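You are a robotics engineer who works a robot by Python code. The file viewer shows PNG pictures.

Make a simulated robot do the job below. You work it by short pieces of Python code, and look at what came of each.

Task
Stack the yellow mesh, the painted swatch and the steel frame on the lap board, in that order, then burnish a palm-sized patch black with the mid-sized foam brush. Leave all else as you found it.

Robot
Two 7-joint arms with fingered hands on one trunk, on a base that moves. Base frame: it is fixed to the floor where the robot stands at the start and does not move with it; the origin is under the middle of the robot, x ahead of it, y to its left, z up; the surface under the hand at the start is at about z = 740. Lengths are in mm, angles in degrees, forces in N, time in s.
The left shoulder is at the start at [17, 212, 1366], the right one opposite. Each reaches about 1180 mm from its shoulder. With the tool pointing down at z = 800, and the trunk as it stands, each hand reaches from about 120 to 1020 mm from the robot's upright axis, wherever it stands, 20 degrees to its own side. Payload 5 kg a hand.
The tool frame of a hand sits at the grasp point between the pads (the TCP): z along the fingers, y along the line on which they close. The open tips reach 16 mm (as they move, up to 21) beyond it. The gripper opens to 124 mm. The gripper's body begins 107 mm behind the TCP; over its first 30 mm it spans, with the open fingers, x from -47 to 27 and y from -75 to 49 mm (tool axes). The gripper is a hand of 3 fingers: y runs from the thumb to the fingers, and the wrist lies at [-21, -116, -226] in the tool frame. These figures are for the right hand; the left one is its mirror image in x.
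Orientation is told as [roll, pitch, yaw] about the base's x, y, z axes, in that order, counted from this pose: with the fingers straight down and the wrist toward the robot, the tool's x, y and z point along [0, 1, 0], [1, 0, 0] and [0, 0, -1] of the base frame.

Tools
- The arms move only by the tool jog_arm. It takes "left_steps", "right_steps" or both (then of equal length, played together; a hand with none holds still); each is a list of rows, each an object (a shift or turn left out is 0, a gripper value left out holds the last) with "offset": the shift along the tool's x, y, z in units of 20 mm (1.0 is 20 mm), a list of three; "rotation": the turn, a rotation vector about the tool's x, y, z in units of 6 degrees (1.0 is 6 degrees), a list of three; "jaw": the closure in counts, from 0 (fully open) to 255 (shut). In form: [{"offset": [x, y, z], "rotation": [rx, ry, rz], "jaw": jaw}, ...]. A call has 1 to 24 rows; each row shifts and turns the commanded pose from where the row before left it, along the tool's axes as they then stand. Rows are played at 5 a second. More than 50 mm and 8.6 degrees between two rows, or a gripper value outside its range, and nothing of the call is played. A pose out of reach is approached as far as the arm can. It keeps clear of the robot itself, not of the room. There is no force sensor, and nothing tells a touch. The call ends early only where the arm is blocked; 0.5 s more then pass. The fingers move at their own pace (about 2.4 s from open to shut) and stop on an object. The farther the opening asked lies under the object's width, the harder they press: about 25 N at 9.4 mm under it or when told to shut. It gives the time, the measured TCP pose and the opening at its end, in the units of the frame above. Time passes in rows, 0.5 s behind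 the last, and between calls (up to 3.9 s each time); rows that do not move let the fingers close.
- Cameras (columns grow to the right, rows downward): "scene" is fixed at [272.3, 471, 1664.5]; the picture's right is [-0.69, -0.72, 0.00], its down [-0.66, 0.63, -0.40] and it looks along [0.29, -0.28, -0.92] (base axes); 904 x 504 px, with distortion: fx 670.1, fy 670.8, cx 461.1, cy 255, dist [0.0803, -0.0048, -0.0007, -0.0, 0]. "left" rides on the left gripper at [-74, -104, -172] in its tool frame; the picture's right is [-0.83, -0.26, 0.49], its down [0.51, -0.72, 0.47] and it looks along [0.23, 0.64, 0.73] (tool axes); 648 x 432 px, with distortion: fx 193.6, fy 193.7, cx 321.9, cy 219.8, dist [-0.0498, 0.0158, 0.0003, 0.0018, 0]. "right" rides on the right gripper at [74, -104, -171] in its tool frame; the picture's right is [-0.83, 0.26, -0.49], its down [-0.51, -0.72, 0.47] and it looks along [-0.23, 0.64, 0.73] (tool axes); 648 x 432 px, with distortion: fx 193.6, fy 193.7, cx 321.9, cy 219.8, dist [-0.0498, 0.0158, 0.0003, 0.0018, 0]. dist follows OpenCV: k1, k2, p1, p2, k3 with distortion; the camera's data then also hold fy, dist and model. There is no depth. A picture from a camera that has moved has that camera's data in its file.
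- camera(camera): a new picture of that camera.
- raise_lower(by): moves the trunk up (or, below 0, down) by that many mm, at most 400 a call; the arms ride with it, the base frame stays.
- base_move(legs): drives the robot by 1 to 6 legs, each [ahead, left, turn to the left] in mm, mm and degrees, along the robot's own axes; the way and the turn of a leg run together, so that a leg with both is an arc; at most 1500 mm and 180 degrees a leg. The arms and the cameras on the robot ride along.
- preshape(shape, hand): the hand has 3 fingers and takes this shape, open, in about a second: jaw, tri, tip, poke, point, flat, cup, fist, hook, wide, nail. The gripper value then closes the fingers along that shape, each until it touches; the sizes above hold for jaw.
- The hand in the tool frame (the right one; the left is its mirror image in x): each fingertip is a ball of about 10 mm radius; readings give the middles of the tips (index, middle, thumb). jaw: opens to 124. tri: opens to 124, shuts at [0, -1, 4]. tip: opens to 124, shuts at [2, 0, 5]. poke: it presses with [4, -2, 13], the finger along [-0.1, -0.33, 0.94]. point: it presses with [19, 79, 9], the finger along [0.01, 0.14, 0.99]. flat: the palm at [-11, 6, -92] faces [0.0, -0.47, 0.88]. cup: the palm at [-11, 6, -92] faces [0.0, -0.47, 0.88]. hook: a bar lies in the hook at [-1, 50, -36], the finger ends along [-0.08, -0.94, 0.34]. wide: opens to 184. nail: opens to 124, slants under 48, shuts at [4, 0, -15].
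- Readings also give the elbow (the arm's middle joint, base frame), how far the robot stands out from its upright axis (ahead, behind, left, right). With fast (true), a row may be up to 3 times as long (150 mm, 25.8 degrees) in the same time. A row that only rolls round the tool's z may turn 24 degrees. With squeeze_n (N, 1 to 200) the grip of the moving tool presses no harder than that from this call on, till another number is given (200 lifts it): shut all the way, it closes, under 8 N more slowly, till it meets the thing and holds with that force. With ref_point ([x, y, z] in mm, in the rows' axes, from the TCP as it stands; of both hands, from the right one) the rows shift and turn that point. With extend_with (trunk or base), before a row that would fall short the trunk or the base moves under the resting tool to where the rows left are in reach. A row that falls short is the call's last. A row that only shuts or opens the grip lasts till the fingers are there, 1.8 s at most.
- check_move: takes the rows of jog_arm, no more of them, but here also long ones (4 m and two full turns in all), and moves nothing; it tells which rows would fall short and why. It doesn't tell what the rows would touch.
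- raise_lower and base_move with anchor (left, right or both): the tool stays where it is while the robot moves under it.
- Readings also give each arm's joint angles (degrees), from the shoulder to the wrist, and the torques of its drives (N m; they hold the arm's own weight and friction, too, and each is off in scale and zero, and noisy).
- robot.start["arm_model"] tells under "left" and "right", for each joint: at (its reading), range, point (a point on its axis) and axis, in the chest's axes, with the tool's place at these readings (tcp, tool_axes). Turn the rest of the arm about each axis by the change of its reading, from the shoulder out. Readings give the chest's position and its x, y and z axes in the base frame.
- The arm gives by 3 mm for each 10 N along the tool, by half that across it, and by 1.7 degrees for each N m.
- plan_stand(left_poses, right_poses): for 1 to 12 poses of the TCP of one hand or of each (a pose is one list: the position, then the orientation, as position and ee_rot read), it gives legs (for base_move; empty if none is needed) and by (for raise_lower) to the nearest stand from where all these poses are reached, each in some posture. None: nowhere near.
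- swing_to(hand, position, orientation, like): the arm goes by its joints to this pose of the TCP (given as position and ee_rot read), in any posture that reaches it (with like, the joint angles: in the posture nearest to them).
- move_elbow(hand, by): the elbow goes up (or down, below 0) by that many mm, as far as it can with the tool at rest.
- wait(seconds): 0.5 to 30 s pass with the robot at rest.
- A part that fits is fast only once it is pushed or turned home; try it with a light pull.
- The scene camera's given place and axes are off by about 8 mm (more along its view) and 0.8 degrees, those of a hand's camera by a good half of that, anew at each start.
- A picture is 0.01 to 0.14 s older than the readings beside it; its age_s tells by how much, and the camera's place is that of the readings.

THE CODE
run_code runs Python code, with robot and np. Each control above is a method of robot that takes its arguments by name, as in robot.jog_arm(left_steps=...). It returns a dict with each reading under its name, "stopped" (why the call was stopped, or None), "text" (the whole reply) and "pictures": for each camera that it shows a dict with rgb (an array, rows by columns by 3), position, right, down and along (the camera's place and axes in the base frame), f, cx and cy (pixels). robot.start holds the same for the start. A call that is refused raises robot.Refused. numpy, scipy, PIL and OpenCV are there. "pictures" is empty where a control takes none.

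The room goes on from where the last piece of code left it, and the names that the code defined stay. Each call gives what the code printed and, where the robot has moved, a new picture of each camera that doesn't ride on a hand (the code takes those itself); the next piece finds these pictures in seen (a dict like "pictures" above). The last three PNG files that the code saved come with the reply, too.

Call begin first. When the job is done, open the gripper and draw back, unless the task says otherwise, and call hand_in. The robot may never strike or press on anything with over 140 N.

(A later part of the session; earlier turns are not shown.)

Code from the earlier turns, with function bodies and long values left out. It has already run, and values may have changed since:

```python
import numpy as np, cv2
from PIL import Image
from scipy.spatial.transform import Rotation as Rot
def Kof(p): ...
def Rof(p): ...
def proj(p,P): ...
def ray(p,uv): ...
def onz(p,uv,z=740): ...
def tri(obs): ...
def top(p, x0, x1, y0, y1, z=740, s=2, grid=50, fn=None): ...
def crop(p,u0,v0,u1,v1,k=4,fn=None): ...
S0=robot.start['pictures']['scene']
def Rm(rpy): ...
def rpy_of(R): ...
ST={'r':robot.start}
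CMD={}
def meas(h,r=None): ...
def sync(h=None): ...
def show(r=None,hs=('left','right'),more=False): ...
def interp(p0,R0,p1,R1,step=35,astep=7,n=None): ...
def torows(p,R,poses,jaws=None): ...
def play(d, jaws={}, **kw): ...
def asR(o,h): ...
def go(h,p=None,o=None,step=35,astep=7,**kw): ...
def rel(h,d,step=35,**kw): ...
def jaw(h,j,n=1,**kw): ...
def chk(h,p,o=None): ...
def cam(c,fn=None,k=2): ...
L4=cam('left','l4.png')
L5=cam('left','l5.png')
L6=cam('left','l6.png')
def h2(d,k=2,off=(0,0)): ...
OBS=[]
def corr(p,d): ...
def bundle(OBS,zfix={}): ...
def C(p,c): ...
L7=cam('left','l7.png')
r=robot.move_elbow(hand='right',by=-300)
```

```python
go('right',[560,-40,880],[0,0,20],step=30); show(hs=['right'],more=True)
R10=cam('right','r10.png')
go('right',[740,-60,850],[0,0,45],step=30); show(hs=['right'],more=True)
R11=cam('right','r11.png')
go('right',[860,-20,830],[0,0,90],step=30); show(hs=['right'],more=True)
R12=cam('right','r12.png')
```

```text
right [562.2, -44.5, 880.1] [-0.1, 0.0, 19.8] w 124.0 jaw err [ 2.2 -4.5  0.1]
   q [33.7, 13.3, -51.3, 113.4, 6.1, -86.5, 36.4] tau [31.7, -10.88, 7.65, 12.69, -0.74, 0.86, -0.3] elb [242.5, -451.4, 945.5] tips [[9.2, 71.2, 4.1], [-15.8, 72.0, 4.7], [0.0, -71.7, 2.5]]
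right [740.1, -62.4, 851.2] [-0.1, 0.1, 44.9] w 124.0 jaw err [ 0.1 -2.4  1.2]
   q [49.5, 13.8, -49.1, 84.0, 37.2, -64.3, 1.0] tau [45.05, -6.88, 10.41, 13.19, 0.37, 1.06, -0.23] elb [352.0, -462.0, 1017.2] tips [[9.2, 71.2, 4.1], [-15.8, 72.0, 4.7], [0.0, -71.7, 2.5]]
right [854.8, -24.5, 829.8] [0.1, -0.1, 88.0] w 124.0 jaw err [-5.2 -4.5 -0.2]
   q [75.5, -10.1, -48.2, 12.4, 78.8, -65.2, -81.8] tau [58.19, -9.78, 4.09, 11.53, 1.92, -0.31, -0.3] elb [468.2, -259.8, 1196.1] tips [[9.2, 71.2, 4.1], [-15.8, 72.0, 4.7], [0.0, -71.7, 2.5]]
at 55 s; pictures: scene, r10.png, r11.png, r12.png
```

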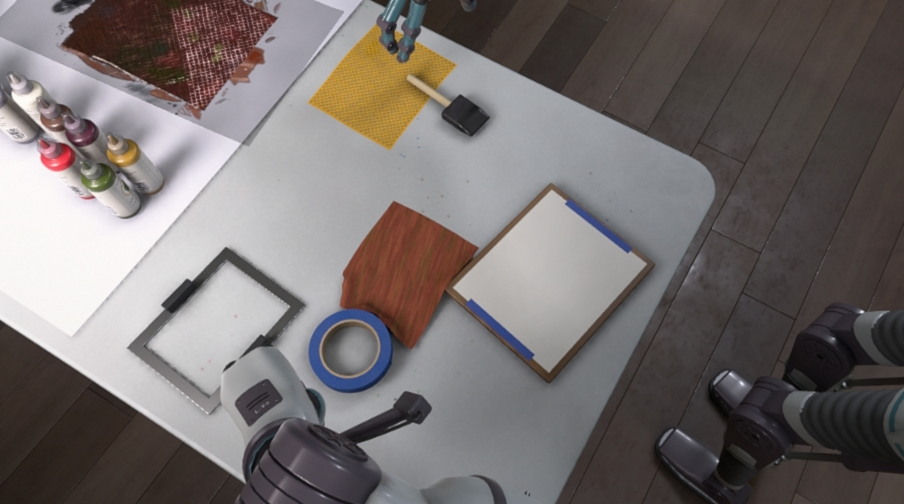

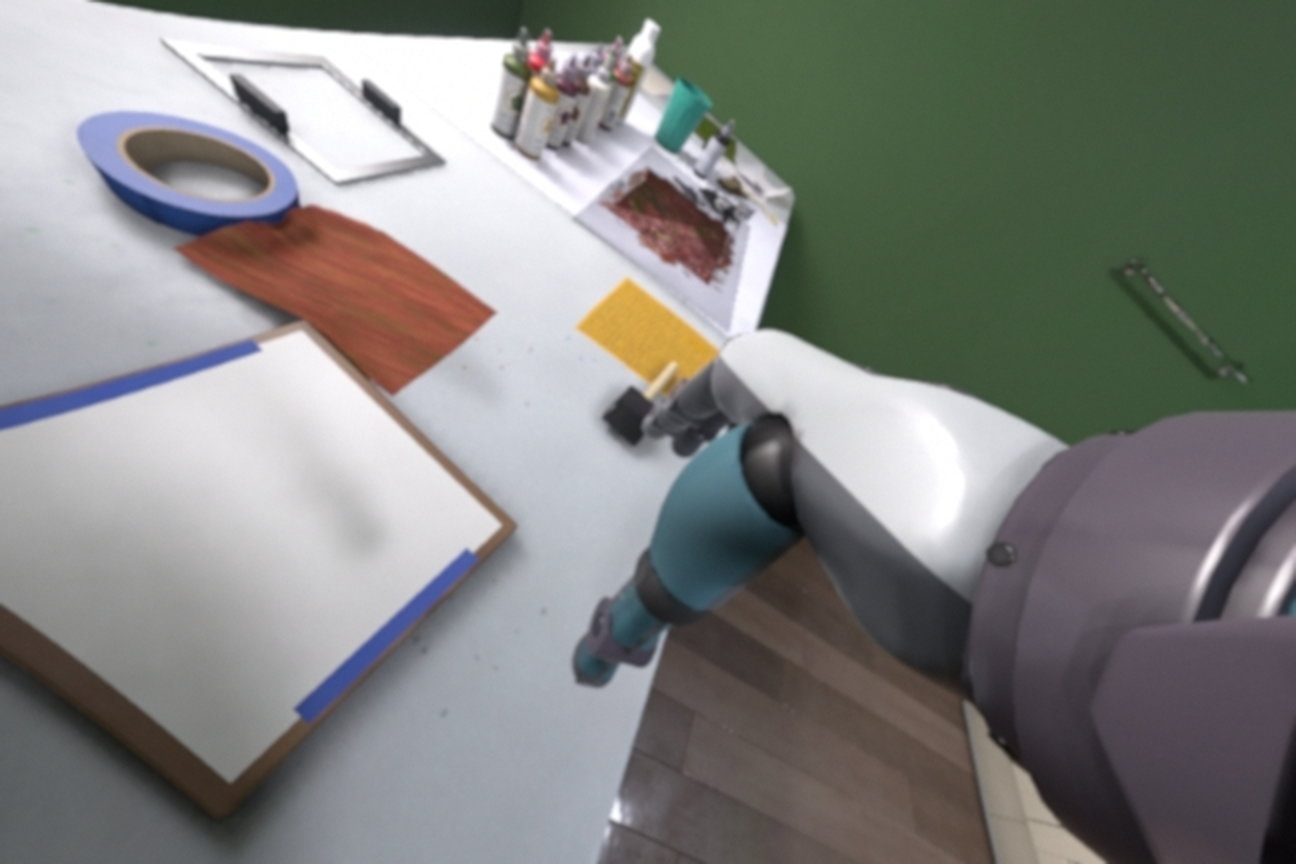

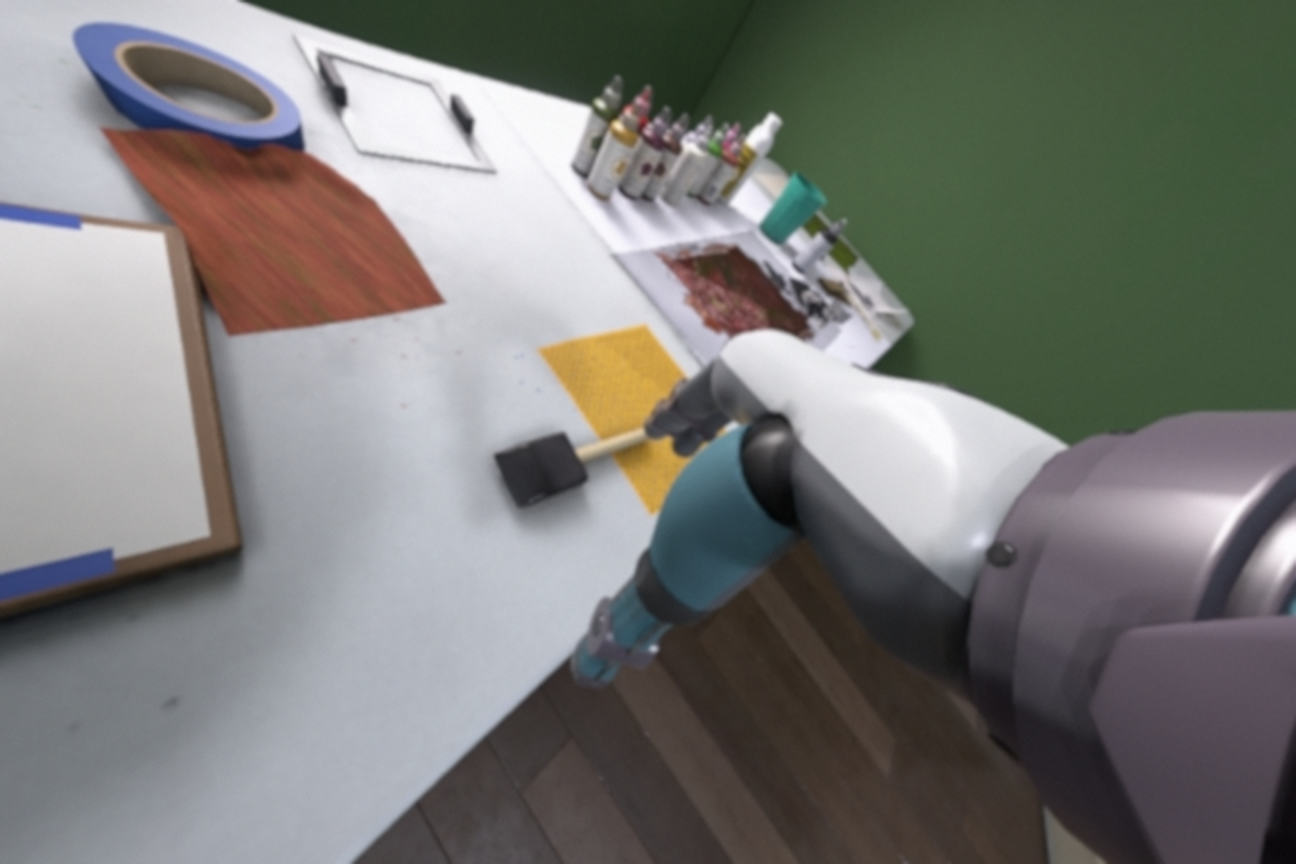

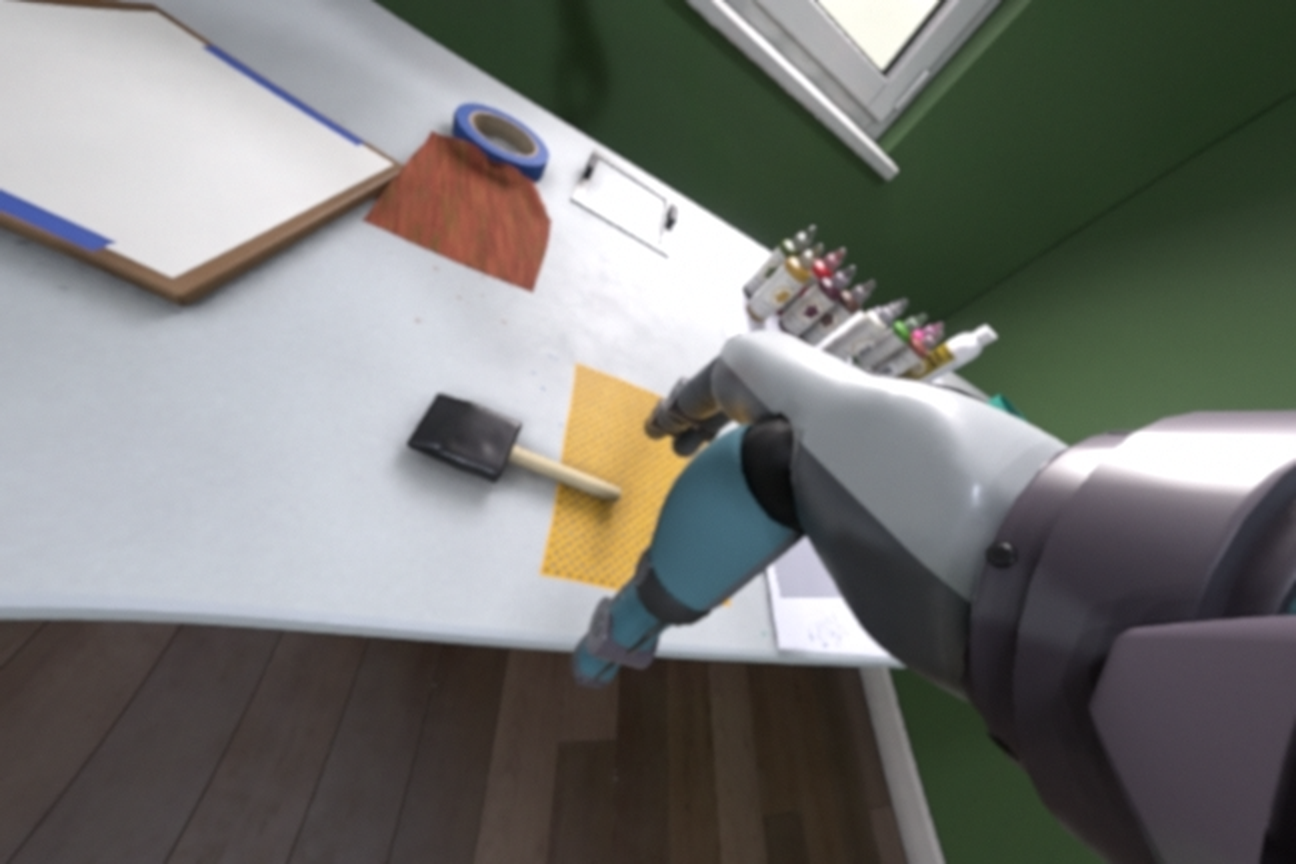

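```python
OBS[0][2].update(h2(dict(pNR=(1294,529),pNL=(1097,745),tLF=(933,609),tRF=(1131,407))))
OBS.append(('right',R10,h2(dict(mA=(627,277),mD=(577,328),wFR=(497,313),wNR=(392,394),wNL=(176,249),pFL=(301,330),pFR=(502,524),pNR=(231,783),fFR=(445,162),fNR=(337,183),fNL=(162,39)))))
OBS.append(('right',R11,h2(dict(mA=(646,325),mD=(538,349),mC=(652,514),wFR=(445,302),wNR=(229,335),wNL=(102,128),pFL=(164,233),pFR=(210,536),fFR=(495,171)))))
OBS.append(('right',R12,h2(dict(mD=(577,364),mC=(541,574),wFR=(533,292),wNR=(364,219),wNL=(433,131),pFL=(393,164),pFR=(174,278),fFR=(667,255),fNR=(571,202)))))
for o in [OBS[0][2]]: o.pop('tLF'); o.pop('tRF'); o.pop('pNL')
DC,X=bundle(OBS)
print(DC)
for k,v in X.items(): print(k,v)
crop(R12,190,180,330,270,9,'c1.png'); crop(L6,420,140,648,230,6,'c2.png'); crop(L7,480,90,648,170,8,'c3.png');
```

```text
rms 0.7059223974155168 max 3.4971693001774327
{'scene': array([-5.22, -7.74, 15.21, -0.08, -0.07, -0.03]), 'left': array([ 1.94, -4.1 ,  4.61, -0.26,  0.16, -0.13]), 'right': array([ 6.55, -1.43, -7.07,  0.01,  0.12,  0.15])}
fFL [790.58 615.29 744.  ]
fFR [820.72 429.51 746.04]
fNL [636.36 588.62 746.24]
fNR [669.58 402.85 745.36]
mA [941.63 180.75 744.15]
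mB [989.23 -10.04 744.64]
mC [830.32 -47.93 743.71]
mD [783.12 143.98 742.89]
pFL [540.71 235.99 756.15]
pFR [552.39  16.37 756.01]
pNR [372.32   6.41 751.59]
s1 [797.13  71.62 743.16]
s2 [769.3   96.87 742.62]
s3 [755.48 106.72 742.45]
s4 [765.77 137.11 741.91]
s5 [759.52 135.69 742.25]
s6 [748.34 155.5  742.24]
wFR [710.95 200.12 742.99]
wNL [516.27 338.95 748.83]
wNR [563.94 160.76 743.51]
at 55 s; pictures: c1.png, c2.png, c3.png
```

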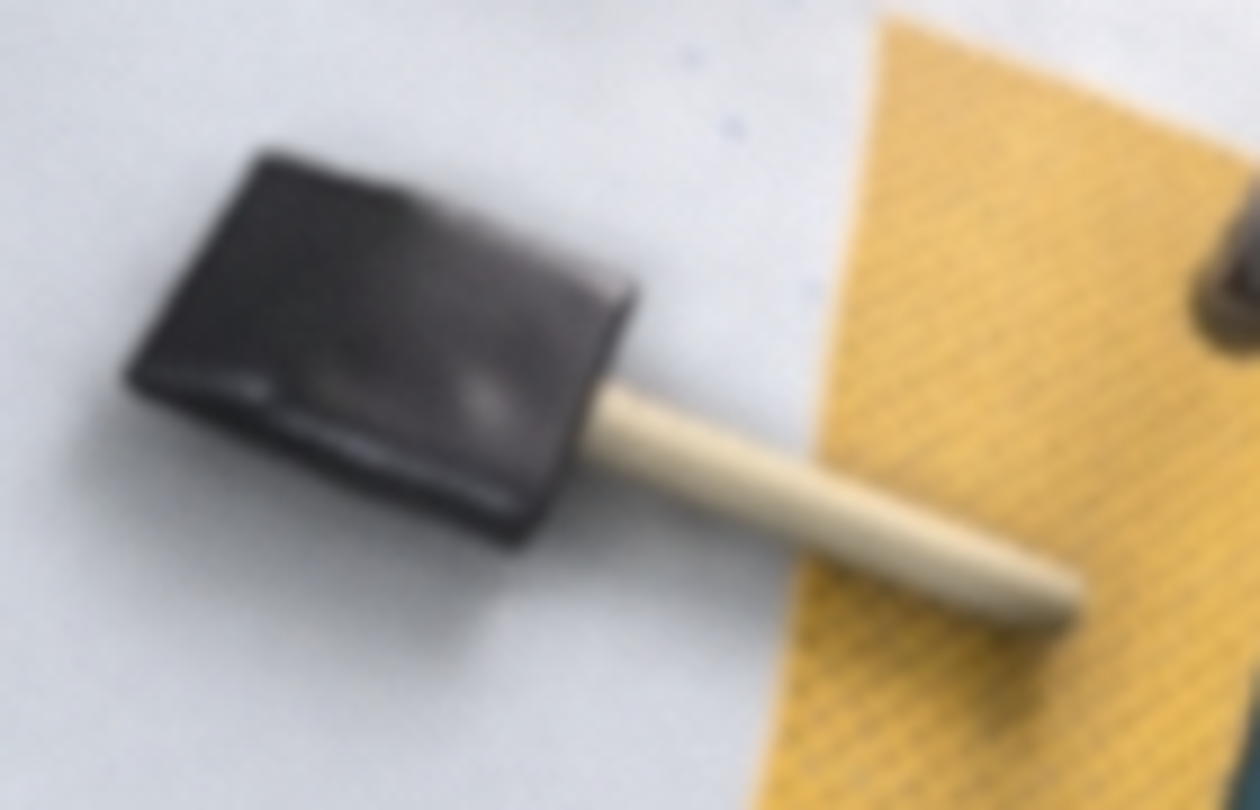

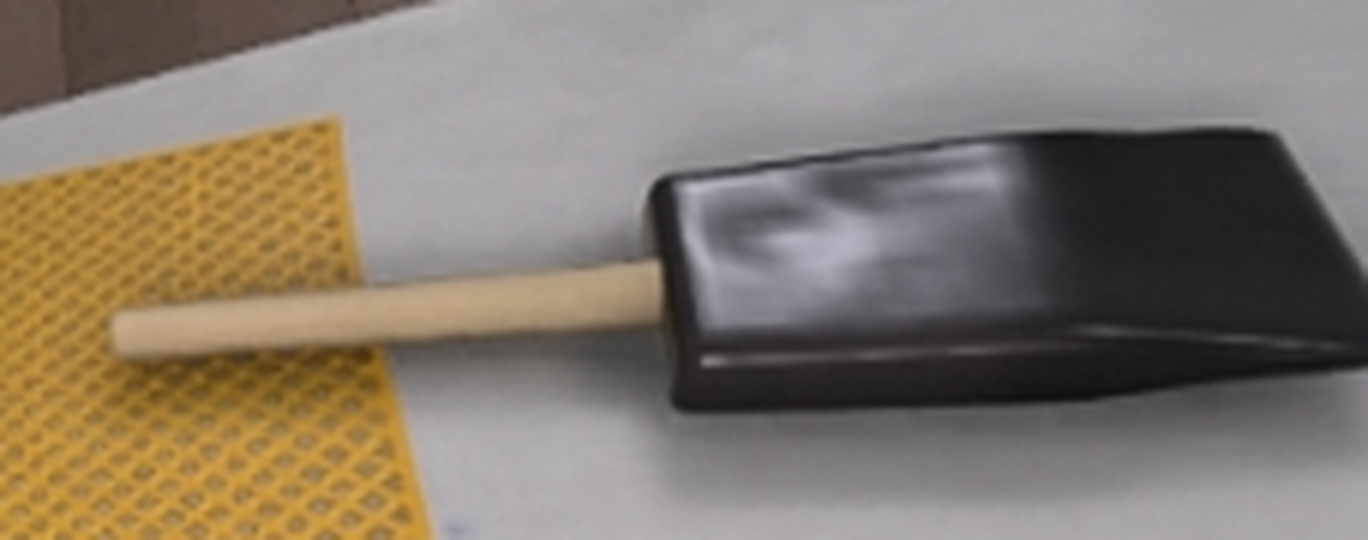

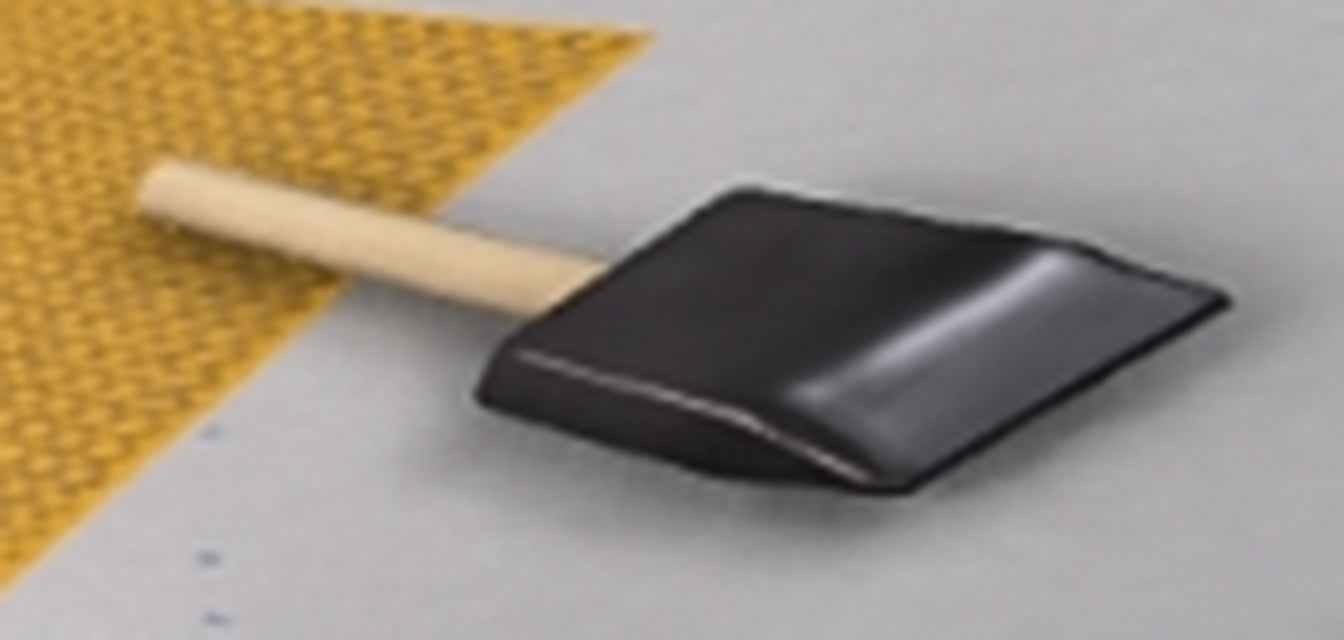

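```python
def U(u,v,k=2,off=(0,0)): return np.array([(u+.5)/k-.5+off[0],(v+.5)/k-.5+off[1]])
s0=C(S0,'scene'); l4,l5,l6,l7=[C(p,'left') for p in (L4,L5,L6,L7)]; r11,r12=C(R11,'right'),C(R12,'right')
print('handle end',*tri([(s0,U(711,398,6,(290,10))),(l6,U(114,335,6,(420,140))),(l7,U(153,186,8,(480,90))),(r12,U(1070,607,9,(190,180))),(l5,U(994,535)),(l4,U(988,462))]))
print('handle root',*tri([(l6,U(660,292,6,(420,140))),(r12,U(590,415,9,(190,180))),(l7,U(595,292,8,(480,90)))]))
print('tip right',*tri([(s0,U(1198,645,6,(290,10))),(l6,U(1280,135,6,(420,140))),(l7,U(1232,300,8,(480,90))),(r12,U(125,378,9,(190,180)))]))
print('tip left',*tri([(s0,U(1087,758,6,(290,10))),(l7,U(905,492,8,(480,90))),(r12,U(262,150,9,(190,180)))]))
print('back left top',*tri([(s0,U(918,610,6,(290,10))),(l7,U(510,345,8,(480,90))),(l6,U(690,355,6,(420,140))),(r12,U(635,287,9,(190,180)))]))
print('back left bottom',*tri([(l7,U(477,403,8,(480,90))),(l6,U(678,408,6,(420,140)))]))
print('back right top',*tri([(s0,U(1022,508,6,(290,10))),(l7,U(738,187,8,(480,90))),(l6,U(665,178,6,(420,140)))]))
print('kink left top',*tri([(l7,U(745,418,8,(480,90))),(l6,U(1095,330,6,(420,140)))]))
print('kink left bottom',*tri([(l7,U(715,478,8,(480,90))),(l6,U(1090,398,6,(420,140)))]))
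print('dia',np.linalg.norm(np.diff(onz(l6,[U(400,283,6,(420,140)),U(402,340,6,(420,140))],752),axis=0)), l6['position'])
```

```text
handle end [863.15  31.18 751.2 ] [array([-0.1,  0.5]), array([0.3, 0.3]), array([ 0.8, -0.8]), array([ 0.9, -0.2]), array([-1.5, -0.5]), array([1.6, 0.6])]
handle root [774.13  20.33 751.36] [array([-0.3,  0.3]), array([ 0.5, -0. ]), array([ 0.9, -0. ])]
tip right [713.78  -9.73 750.86] [array([-0.1, -0.1]), array([-2.1,  0.5]), array([ 1.4, -0. ]), array([ 0.1, -0.3])]
tip left [708.6   36.21 750.18] [array([0.2, 0.1]), array([0.8, 0. ]), array([0.7, 0.1])]
back left top [769.89  41.43 757.78] [array([-0.5,  0.5]), array([ 1.1, -0.8]), array([0.6, 0.3]), array([0.2, 0.4])]
back left bottom [770.42  42.99 743.76] [array([ 0.8, -0.6]), array([-0.2,  1. ])]
back right top [774.9   -1.98 758.63] [array([-0.5, -0.2]), array([ 1.4, -0.3]), array([-0.3,  0.6])]
kink left top [731.58  39.4  759.06] [array([ 1.5, -1.2]), array([-0.5,  1.9])]
kink left bottom [729.47  41.76 747.04] [array([ 1. , -0.7]), array([-0.4,  1.2])]
dia 16.039942666985123 [788.61 235.99 981.38]
at 55 s; pictures: none, as the robot has not moved
```

```python
BR0=dict(root=np.array([774.1,20.3,751.3]),end=np.array([863.2,31.2,751.2]))
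go('right',[720,-60,950],[0,0,80],step=25)
go('left',[500,500,1000],step=25); show(more=True)
r=robot.raise_lower(by=-80); ST['r']=r; print(r['text']); 
robot.wait(seconds=0.5)
ST['r']=robot.wait(seconds=0.5); sync()
print(chk('right',[795,23,755],[0,0,97]))
```

```text
left [501.1, 494.6, 998.5] [0.2, -0.1, -0.2] w 0.0 jaw err [ 1.1 -5.4 -1.5]
   q [3.6, 38.9, 39.3, 108.7, 52.1, -86.9, -15.5] tau [9.27, 30.29, 8.33, 9.66, 0.47, 1.06, 0.01] elb [25.7, 371.6, 1008.2] tips [[-11.3, 4.2, 4.3], [15.0, 2.5, 3.0], [0.5, -4.9, 1.8]]
right [711.7, -59.3, 948.8] [0.0, -0.2, 78.0] w 124.0 jaw err [-8.3  0.7 -1.2]
   q [62.8, 19.4, -57.5, 85.3, 69.6, -68.8, -28.0] tau [51.18, -4.36, 13.84, 9.51, 0.99, 0.72, -0.31] elb [413.2, -498.5, 1103.2] tips [[9.2, 71.2, 4.1], [-15.8, 72.0, 4.7], [0.0, -71.7, 2.5]]
clock: 59.8
left_position: [500.4, 498.3, 921.8]
left_ee_rot: [0.1, -0.1, -0.2]
left_width: 0.0
left_shape: jaw
left_fingertips: [[-11.3, 4.2, 4.3], [15.0, 2.5, 3.0], [0.5, -4.9, 1.8]]
left_joint angles: [0.7, 46.3, 44.2, 112.8, 61.8, -78.2, -9.7]
left_joint torques: [3.02, 30.24, 11.46, 7.89, 0.2, 1.24, 0.06]
left_elbow: [-17.7, 417.2, 980.7]
right_position: [713.7, -59.6, 871.1]
right_ee_rot: [0.2, -0.1, 77.9]
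right_width: 124.0
right_shape: jaw
right_fingertips: [[9.2, 71.2, 4.1], [-15.8, 72.0, 4.7], [0.0, -71.7, 2.5]]
right_joint angles: [68.5, 17.6, -48.6, 93.5, 62.0, -76.9, -25.6]
right_joint torques: [48.34, -5.58, 10.93, 9.26, 1.15, 0.75, -0.29]
right_elbow: [424.5, -489.2, 967.7]
trunk travel left (down, up): [-470.0, 94.0]
robot x, y, heading: [21.7, -156.6, -0.2]
stands out: [753.0, 260.0, 740.0, 421.0]
chest position: [63.6, -158.2, 1286.0]
chest axes: [[0.9165, -0.0034, -0.4], [0.0038, 1.0, 0.0002], [0.4, -0.0017, 0.9165]]
every row is in reach
right fingertips at the last pose, as now bent (base frame): [[777.0, 93.0, 751.0], [802.0, 97.0, 750.0], [804.0, -48.0, 754.0]]
at 61 s; pictures: scene
```

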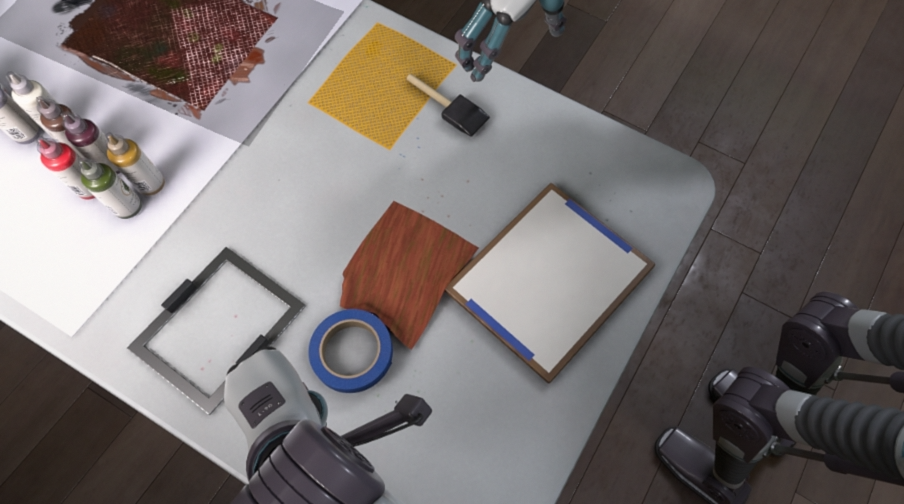

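```python
def fine(h,p,o=None,it=2,tol=0.8,verbose=False,**kw):
    # go, then correct by the measured error; CMD is rebased so that it reads the target
    p=np.array(p,float); R=asR(o,h)
    r=go(h,p,R,**kw)
    for i in range(it):
        if r['stopped']: break
        pm,Rr=meas(h); e=np.linalg.norm(pm-p); a=np.degrees(Rot.from_matrix(Rr.T@R).magnitude())
        if verbose: print('  fine',np.round(pm-p,1),round(a,2))
        if e<tol and a<.5: break
        CMD[h]=(pm,Rr); r=go(h,p,R,step=10)
    return r
go('left',[560,470,920],step=25); r=robot.move_elbow(hand='left',by=-50); ST['r']=r
fine('right',[650,50,800],[0,0,90],verbose=True)
jaw('right',170); show(more=True)
fine('right',[650,50,768],verbose=True,step=12)
for i in range(9):
    r=rel('right',[0,0,-2])
    print(np.round(CMD['right'][0][2],1),r['right_position'],r['right_ee_rot'],r['right_joint torques'],r['right_fingertips'])
    if r['right_position'][2]-CMD['right'][0][2]>3.5: break
rel('right',[0,0,30],step=10); show()
```

```text
fine [-2.  -1.6  0.6] 0.24
  fine [1.6 1.  0. ] 0.22
left [561.2, 470.5, 920.9] [0.0, 0.1, -0.3] w 0.0 jaw err [1.2 0.5 0.9]
   q [15.0, 43.4, 35.2, 110.5, 54.0, -83.8, -8.8] tau [9.15, 30.99, 9.72, 9.51, 0.24, 1.11, 0.11] elb [62.4, 396.9, 943.9] tips [[-11.3, 4.2, 4.3], [15.0, 2.5, 3.0], [0.5, -4.9, 1.8]]
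right [648.8, 50.1, 798.8] [0.1, 0.0, 90.4] w 42.1 jaw err [-1.2  0.1 -1.2]
   q [65.9, 9.1, -56.1, 88.1, 60.4, -73.5, -33.7] tau [44.21, -11.53, 10.82, 11.73, 1.33, 0.57, -0.39] elb [419.5, -416.6, 940.8] tips [[8.5, 29.1, 4.6], [-15.9, 29.8, 4.7], [0.2, -31.7, 3.3]]
  fine [-0.5 -0.3  0.2] 0.41
766.0 [650.0, 50.6, 764.6] [0.1, 0.1, 90.4] [43.2, -13.26, 10.87, 11.18, 1.28, 0.69, -0.24] [[7.8, 29.9, 6.1], [-15.9, 29.8, 4.7], [0.2, -31.7, 3.3]]
764.0 [650.5, 49.7, 763.9] [0.1, 0.1, 90.4] [44.55, -12.48, 10.29, 11.17, 1.21, 0.72, -0.27] [[7.8, 29.9, 6.1], [-15.9, 29.8, 4.7], [0.2, -31.7, 3.3]]
762.0 [650.9, 50.3, 760.5] [0.1, 0.1, 90.4] [43.48, -13.63, 10.58, 12.32, 1.29, 0.59, -0.3] [[7.8, 29.9, 6.1], [-15.9, 29.8, 4.7], [0.2, -31.7, 3.3]]
760.0 [650.7, 50.4, 757.9] [0.1, 0.1, 90.4] [43.08, -13.7, 9.99, 12.24, 1.21, 0.63, -0.32] [[7.8, 29.9, 6.1], [-15.9, 29.8, 4.7], [0.2, -31.7, 3.3]]
758.0 [650.9, 51.5, 756.0] [0.1, 0.1, 90.4] [42.8, -11.84, 9.79, 12.47, 1.33, 0.73, -0.45] [[7.8, 29.9, 6.1], [-15.9, 29.8, 4.7], [0.2, -31.7, 3.3]]
756.0 [650.2, 50.1, 757.7] [0.1, 0.0, 90.4] [41.63, -12.43, 10.64, 10.71, 1.1, 0.56, -0.34] [[7.8, 29.9, 6.1], [-15.9, 29.8, 4.7], [0.2, -31.7, 3.3]]
754.0 [650.2, 50.3, 757.5] [0.1, -0.1, 90.4] [39.74, -10.98, 8.36, 10.28, 0.62, 0.18, -0.27] [[7.8, 29.9, 6.1], [-15.9, 29.8, 4.7], [0.2, -31.7, 3.3]]
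752.0 [650.1, 50.5, 758.0] [0.1, 0.0, 90.4] [37.43, -10.59, 7.03, 8.64, 0.35, -0.02, -0.38] [[8.0, 29.1, 5.0], [-15.9, 29.8, 4.7], [-0.7, -31.1, 3.5]]
left [561.3, 470.4, 920.9] [0.0, 0.1, -0.3] w 0.0 jaw err [1.3 0.4 0.9]
right [651.2, 50.0, 781.3] [0.1, 0.0, 90.4] w 41.1 jaw err [ 1.2  0.  -0.7]
at 74 s; pictures: scene
```

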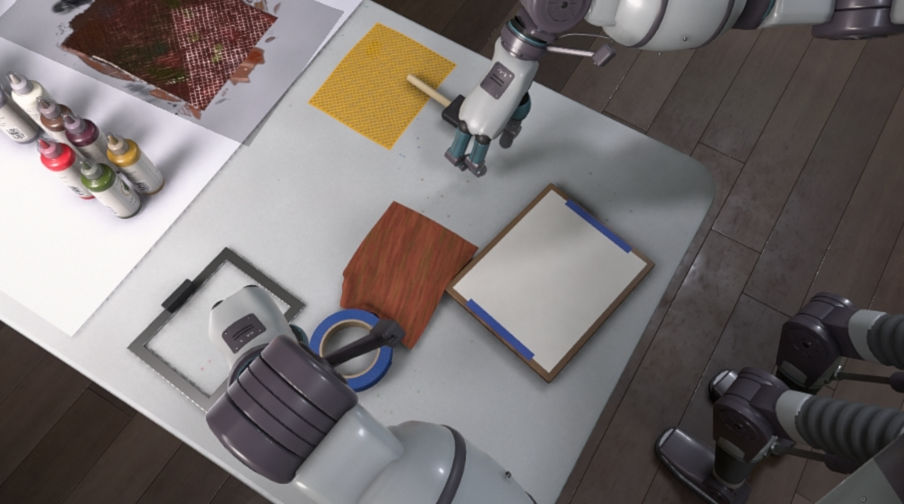

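```python
TZ=742.0
go('right',[650,50,815],step=15)
jaw('right',190)
fine('right',[799,23.3,815],[0,0,97],verbose=True,step=25)
fine('right',[799,23.3,780],verbose=True,step=10); show(hs=['right'],more=True)
R13=cam('right'); crop(R13,200,150,440,330,5,'c1.png')
S=cam('scene'); crop(S,340,0,560,160,5,'c2.png');
```

```text
fine [-0.5 -0.6 -0.1] 0.33
  fine [ 0.8  0.9 -0.9] 0.33
  fine [ 0.2  0.7 -0.5] 0.37
right [799.6, 22.5, 780.9] [0.4, 0.3, 96.7] w 31.0 jaw err [ 0.6 -0.8  0.9]
   q [76.6, 0.7, -51.3, 54.8, 70.8, -74.4, -61.1] tau [52.71, -13.86, 8.21, 11.29, 1.6, -0.05, -0.13] elb [479.7, -348.6, 1010.2] tips [[7.9, 24.7, 5.4], [-15.8, 24.8, 5.0], [0.7, -26.5, 3.8]]
at 81 s; pictures: scene, c1.png, c2.png
```

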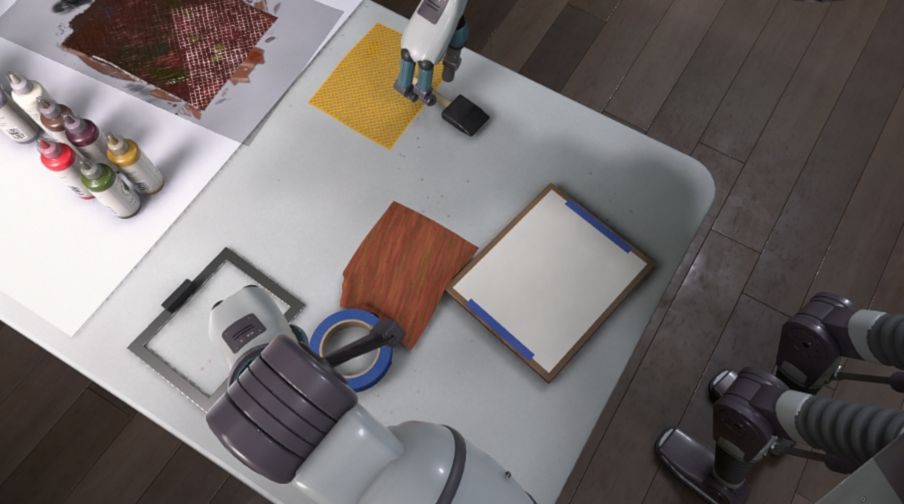

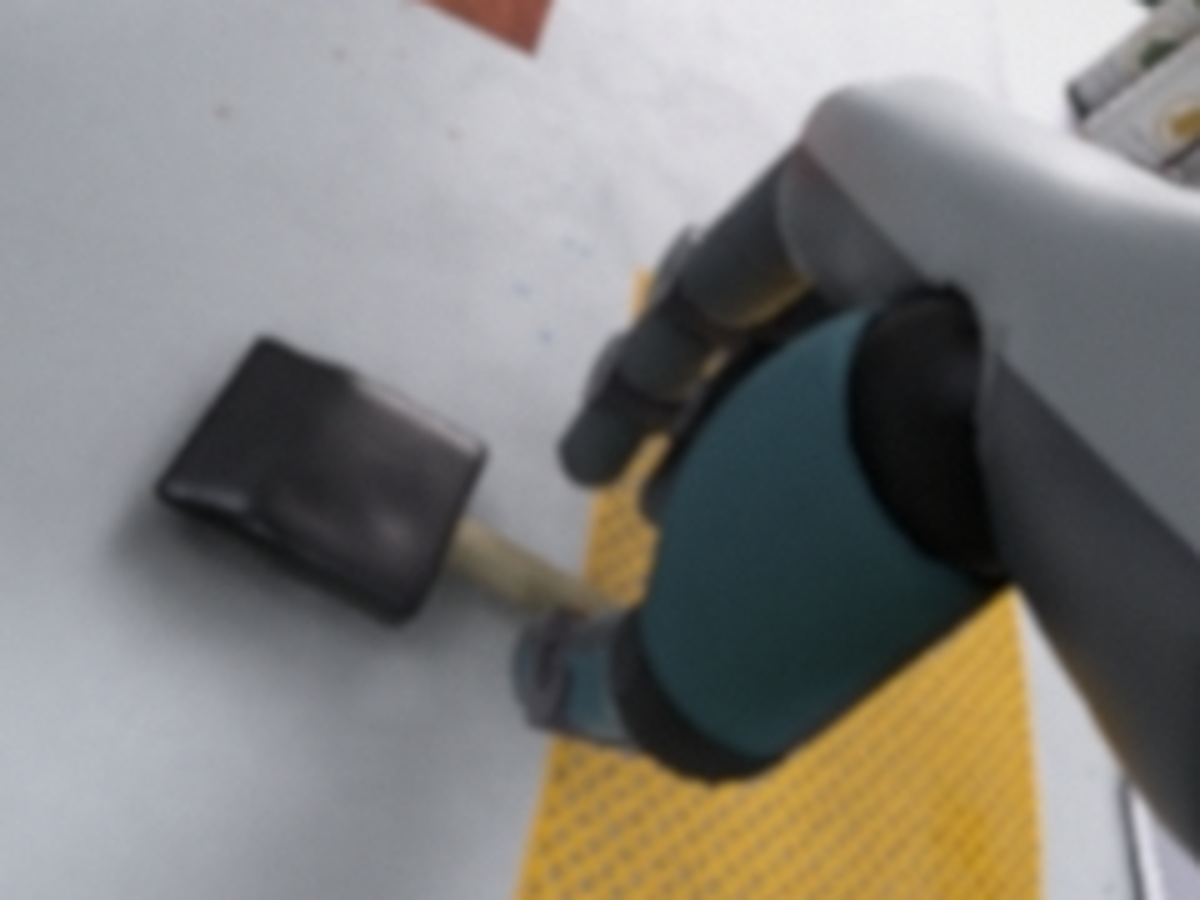

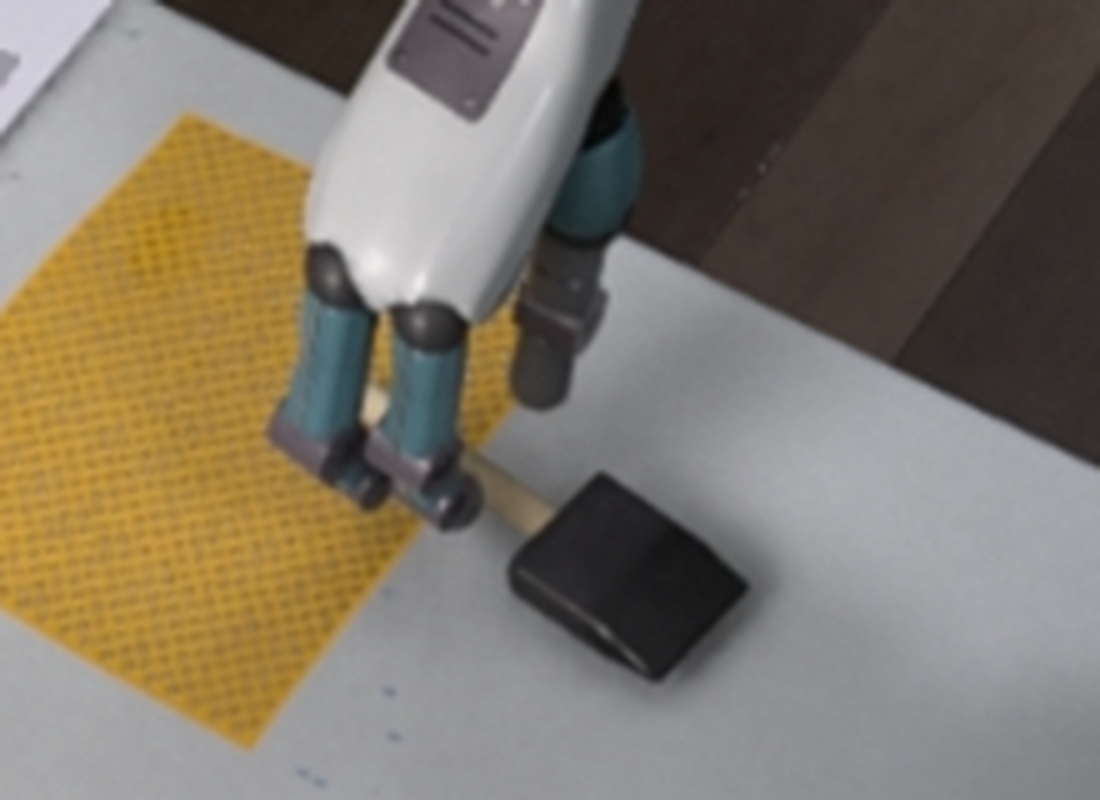

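```python
def tips(h,r=None):
    r=r or ST['r']; p,R=meas(h,r); return p+np.array(r[h+'_fingertips'])@R.T
def mark(p,c,pts,u0,v0,u1,v1,k,fn):
    im=np.array(crop(p,u0,v0,u1,v1,k))
    for u in proj(C(p,c),pts):
        q=((u-np.array([u0,v0])+.5)*k-.5); cv2.circle(im,(int(q[0]),int(q[1])),3,(255,0,0),-1)
    Image.fromarray(im).save(fn)
T=np.r_[tips('right'),[BR0['root'],BR0['end']]]
mark(R13,'right',T,200,150,440,330,4,'c1.png'); mark(S,'scene',T,380,40,500,140,8,'c2.png')
go('right',[799,23.3,760],step=6); show(hs=['right'],more=True)
```

```text
right [799.0, 23.3, 760.6] [0.4, 0.3, 96.7] w 31.0 jaw err [0.  0.  0.6]
   q [76.0, 0.0, -51.4, 52.7, 70.6, -73.2, -62.9] tau [53.9, -11.38, 8.04, 12.03, 1.6, 0.1, -0.26] elb [474.7, -340.4, 1004.1] tips [[7.9, 24.7, 5.4], [-15.8, 24.8, 5.0], [0.7, -26.5, 3.8]]
at 82 s; pictures: scene, c1.png, c2.png
```

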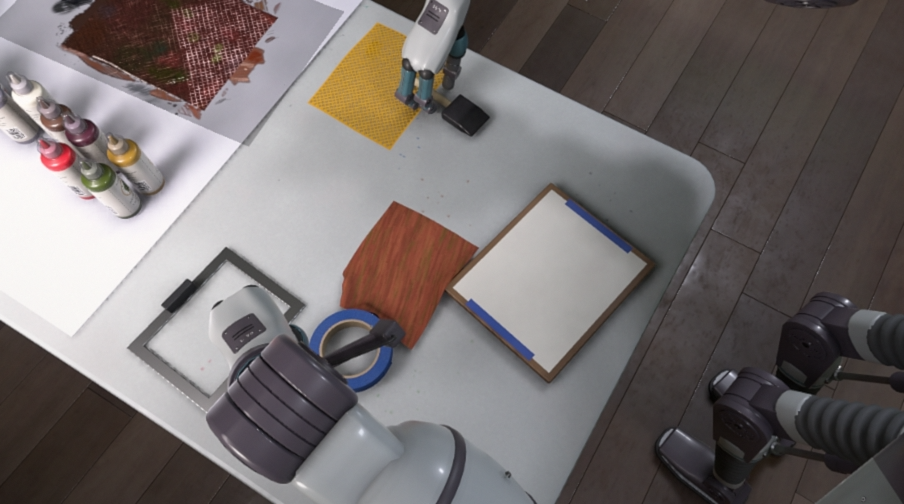

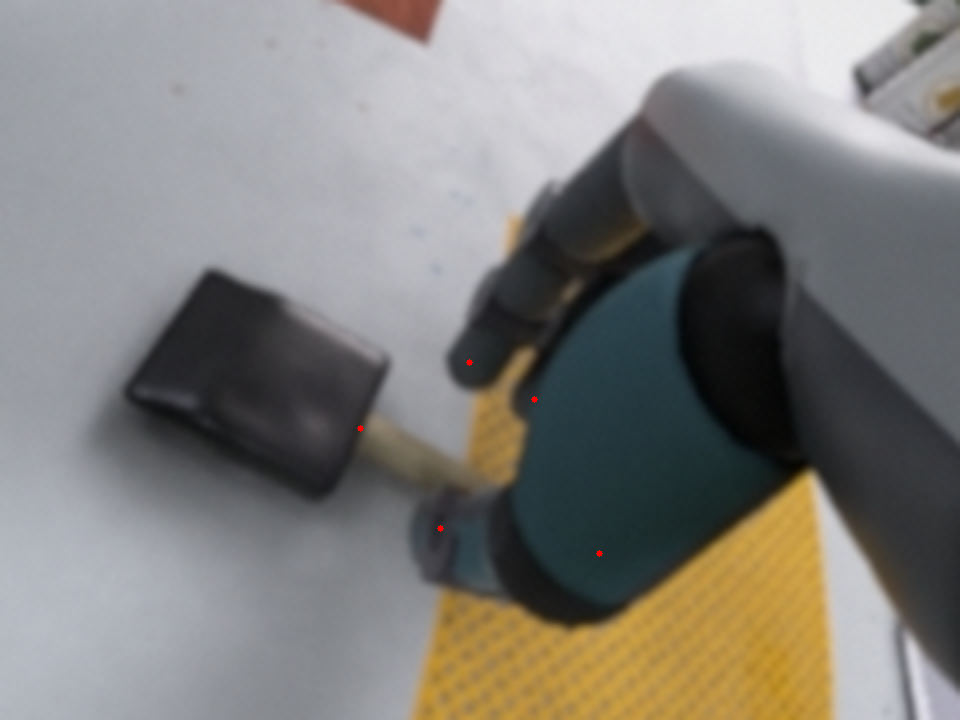

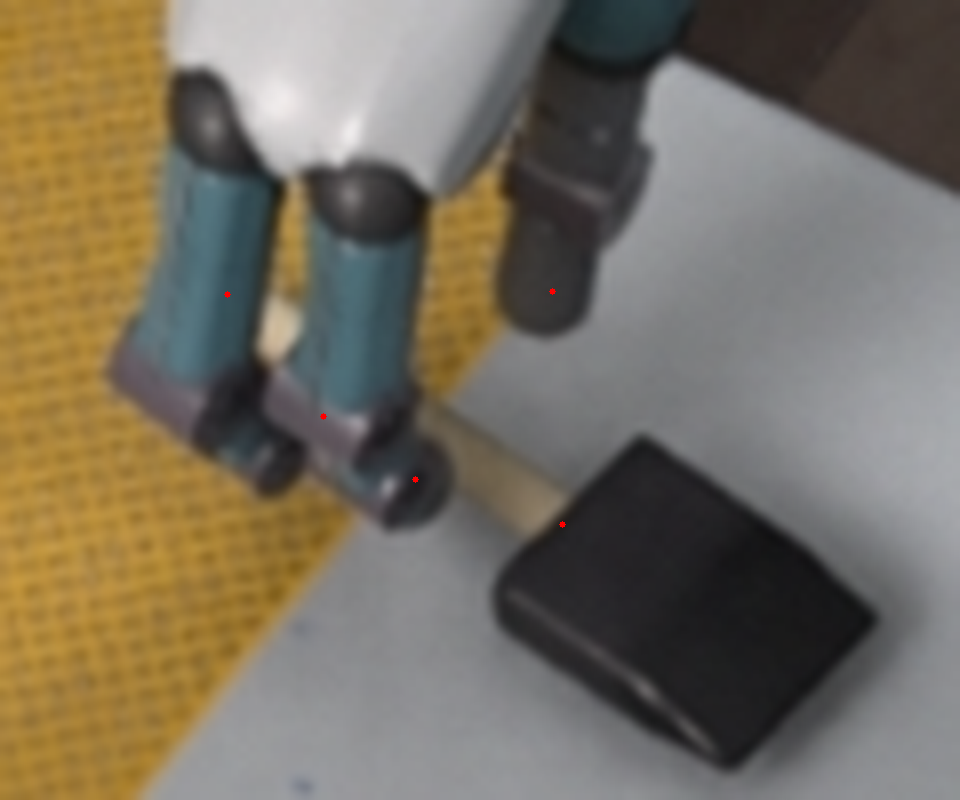

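```python
rel('right',[0,0,-1.5]); 
jaw('right',255,squeeze_n=12); show(hs=['right'],more=True)
rel('right',[0,0,30],step=6); show(hs=['right'],more=True)
R14=cam('right'); crop(R14,200,150,440,330,5,'c1.png')
S=cam('scene'); crop(S,300,0,520,160,5,'c2.png');
```

```text
right [798.1, 24.6, 759.9] [0.3, 0.3, 96.7] w 7.9 jaw err [-0.9  1.3  1.4]
   q [75.9, 0.0, -51.4, 52.5, 70.6, -73.1, -63.1] tau [52.96, -11.52, 8.29, 10.56, 1.68, 0.06, -0.15] elb [473.0, -343.6, 1002.5] tips [[7.8, 12.0, 4.4], [-15.7, 12.0, 3.9], [-0.6, -14.5, 3.4]]
right [799.3, 22.1, 787.6] [0.3, 0.3, 96.7] w 0.0 jaw err [ 0.3 -1.2 -0.9]
   q [77.3, 1.3, -52.0, 55.7, 71.7, -74.5, -60.4] tau [54.48, -11.36, 9.31, 11.4, 1.82, 0.1, -0.35] elb [478.8, -352.5, 1012.2] tips [[9.3, 7.6, 4.3], [-15.4, 4.0, 3.8], [0.0, -7.0, 2.9]]
at 85 s; pictures: scene, c1.png, c2.png
```

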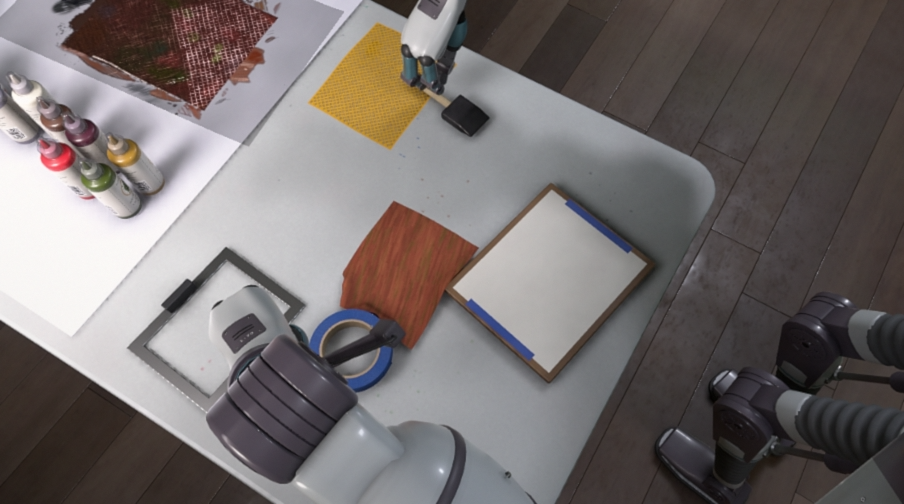

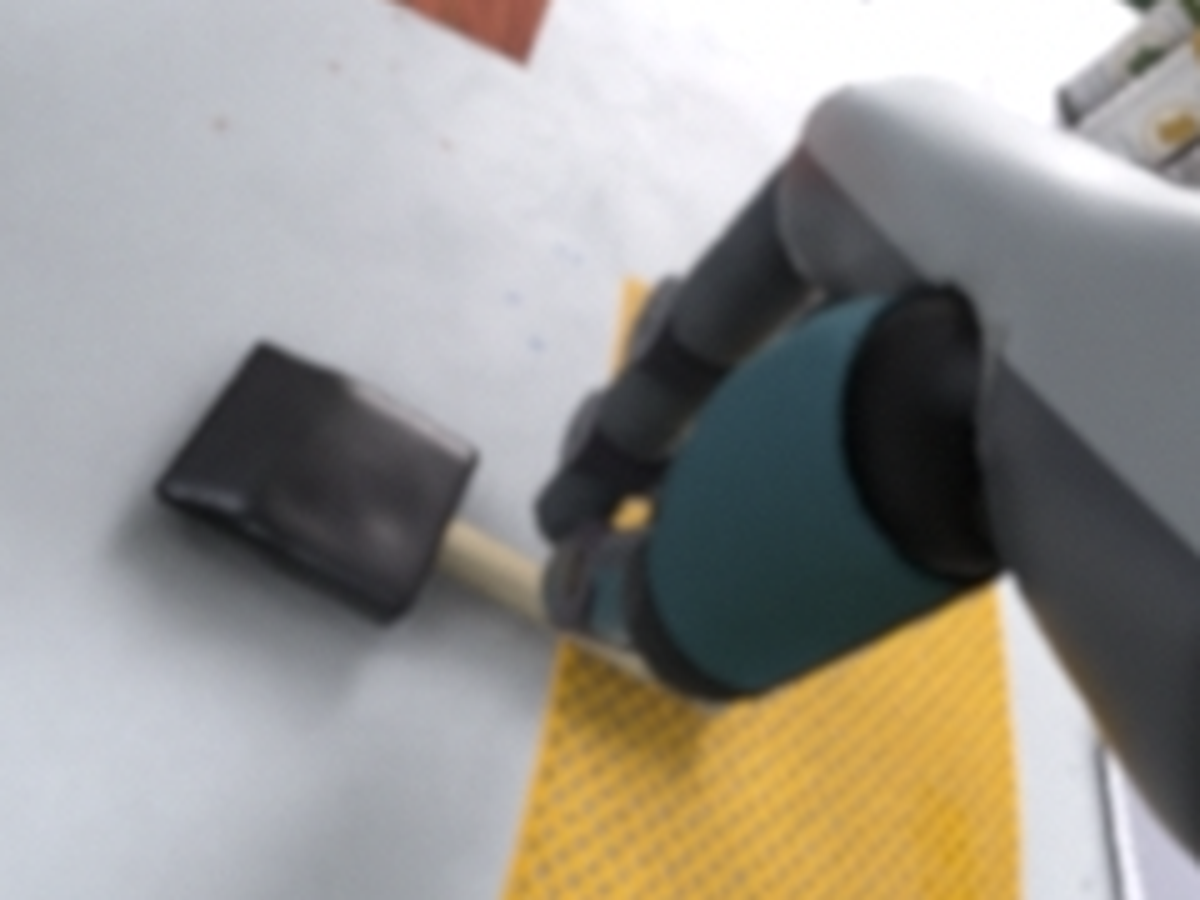

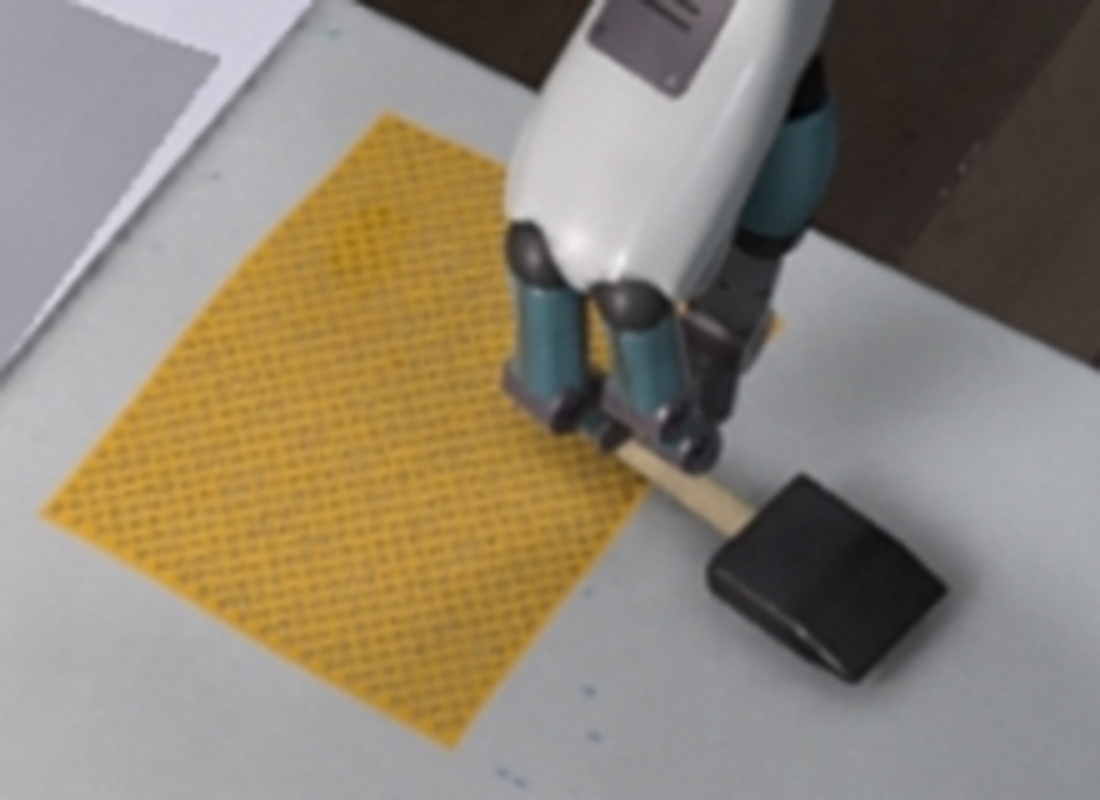

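```python
rel('right',[0,0,40],step=15)
r=robot.preshape(shape='nail',hand='right'); ST['r']=r; show(hs=['right'],more=True)
for j in (150,195,205):
    jaw('right',j); show(hs=['right'],more=True)
S=cam('scene'); crop(S,340,0,560,160,5,'c2.png')
R14=cam('right'); crop(R14,200,150,440,330,4,'c1.png');
```

```text
right [800.1, 21.4, 827.0] [0.3, 0.3, 96.7] w 113.1 nail err [ 1.1 -1.9 -1.5]
   q [78.6, 2.1, -51.3, 59.3, 71.8, -77.2, -57.1] tau [54.32, -11.46, 10.09, 11.59, 1.74, 0.22, -0.37] elb [485.4, -362.5, 1020.3] tips [[0.7, 69.6, 4.0], [-13.2, -4.5, -55.1], [0.1, -67.5, 3.4]]
right [800.1, 21.3, 826.9] [0.3, 0.3, 96.7] w 52.5 nail err [ 1.1 -2.  -1.6]
   q [78.6, 2.1, -51.3, 59.3, 71.8, -77.2, -57.1] tau [55.45, -10.9, 9.23, 10.25, 1.61, 0.22, -0.42] elb [485.4, -362.5, 1020.3] tips [[2.0, 35.6, -10.3], [-13.2, -4.5, -56.5], [1.7, -36.2, -13.9]]
right [800.1, 21.3, 826.9] [0.3, 0.3, 96.7] w 30.9 nail err [ 1.1 -2.  -1.6]
   q [78.6, 2.1, -51.3, 59.3, 71.8, -77.2, -57.1] tau [54.72, -10.75, 9.33, 10.92, 1.63, 0.37, -0.36] elb [485.4, -362.5, 1020.3] tips [[4.6, 23.5, -15.5], [-13.5, -4.2, -57.0], [2.7, -26.9, -16.4]]
right [800.1, 21.3, 826.9] [0.3, 0.3, 96.7] w 23.8 nail err [ 1.1 -2.  -1.6]
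   q [78.6, 2.1, -51.3, 59.3, 71.8, -77.2, -57.1] tau [55.24, -11.91, 9.97, 10.38, 1.61, 0.24, -0.4] elb [485.4, -362.5, 1020.3] tips [[5.2, 21.3, -14.9], [-13.0, -5.1, -56.9], [3.7, -23.2, -17.6]]
at 92 s; pictures: scene, c2.png, c1.png
```

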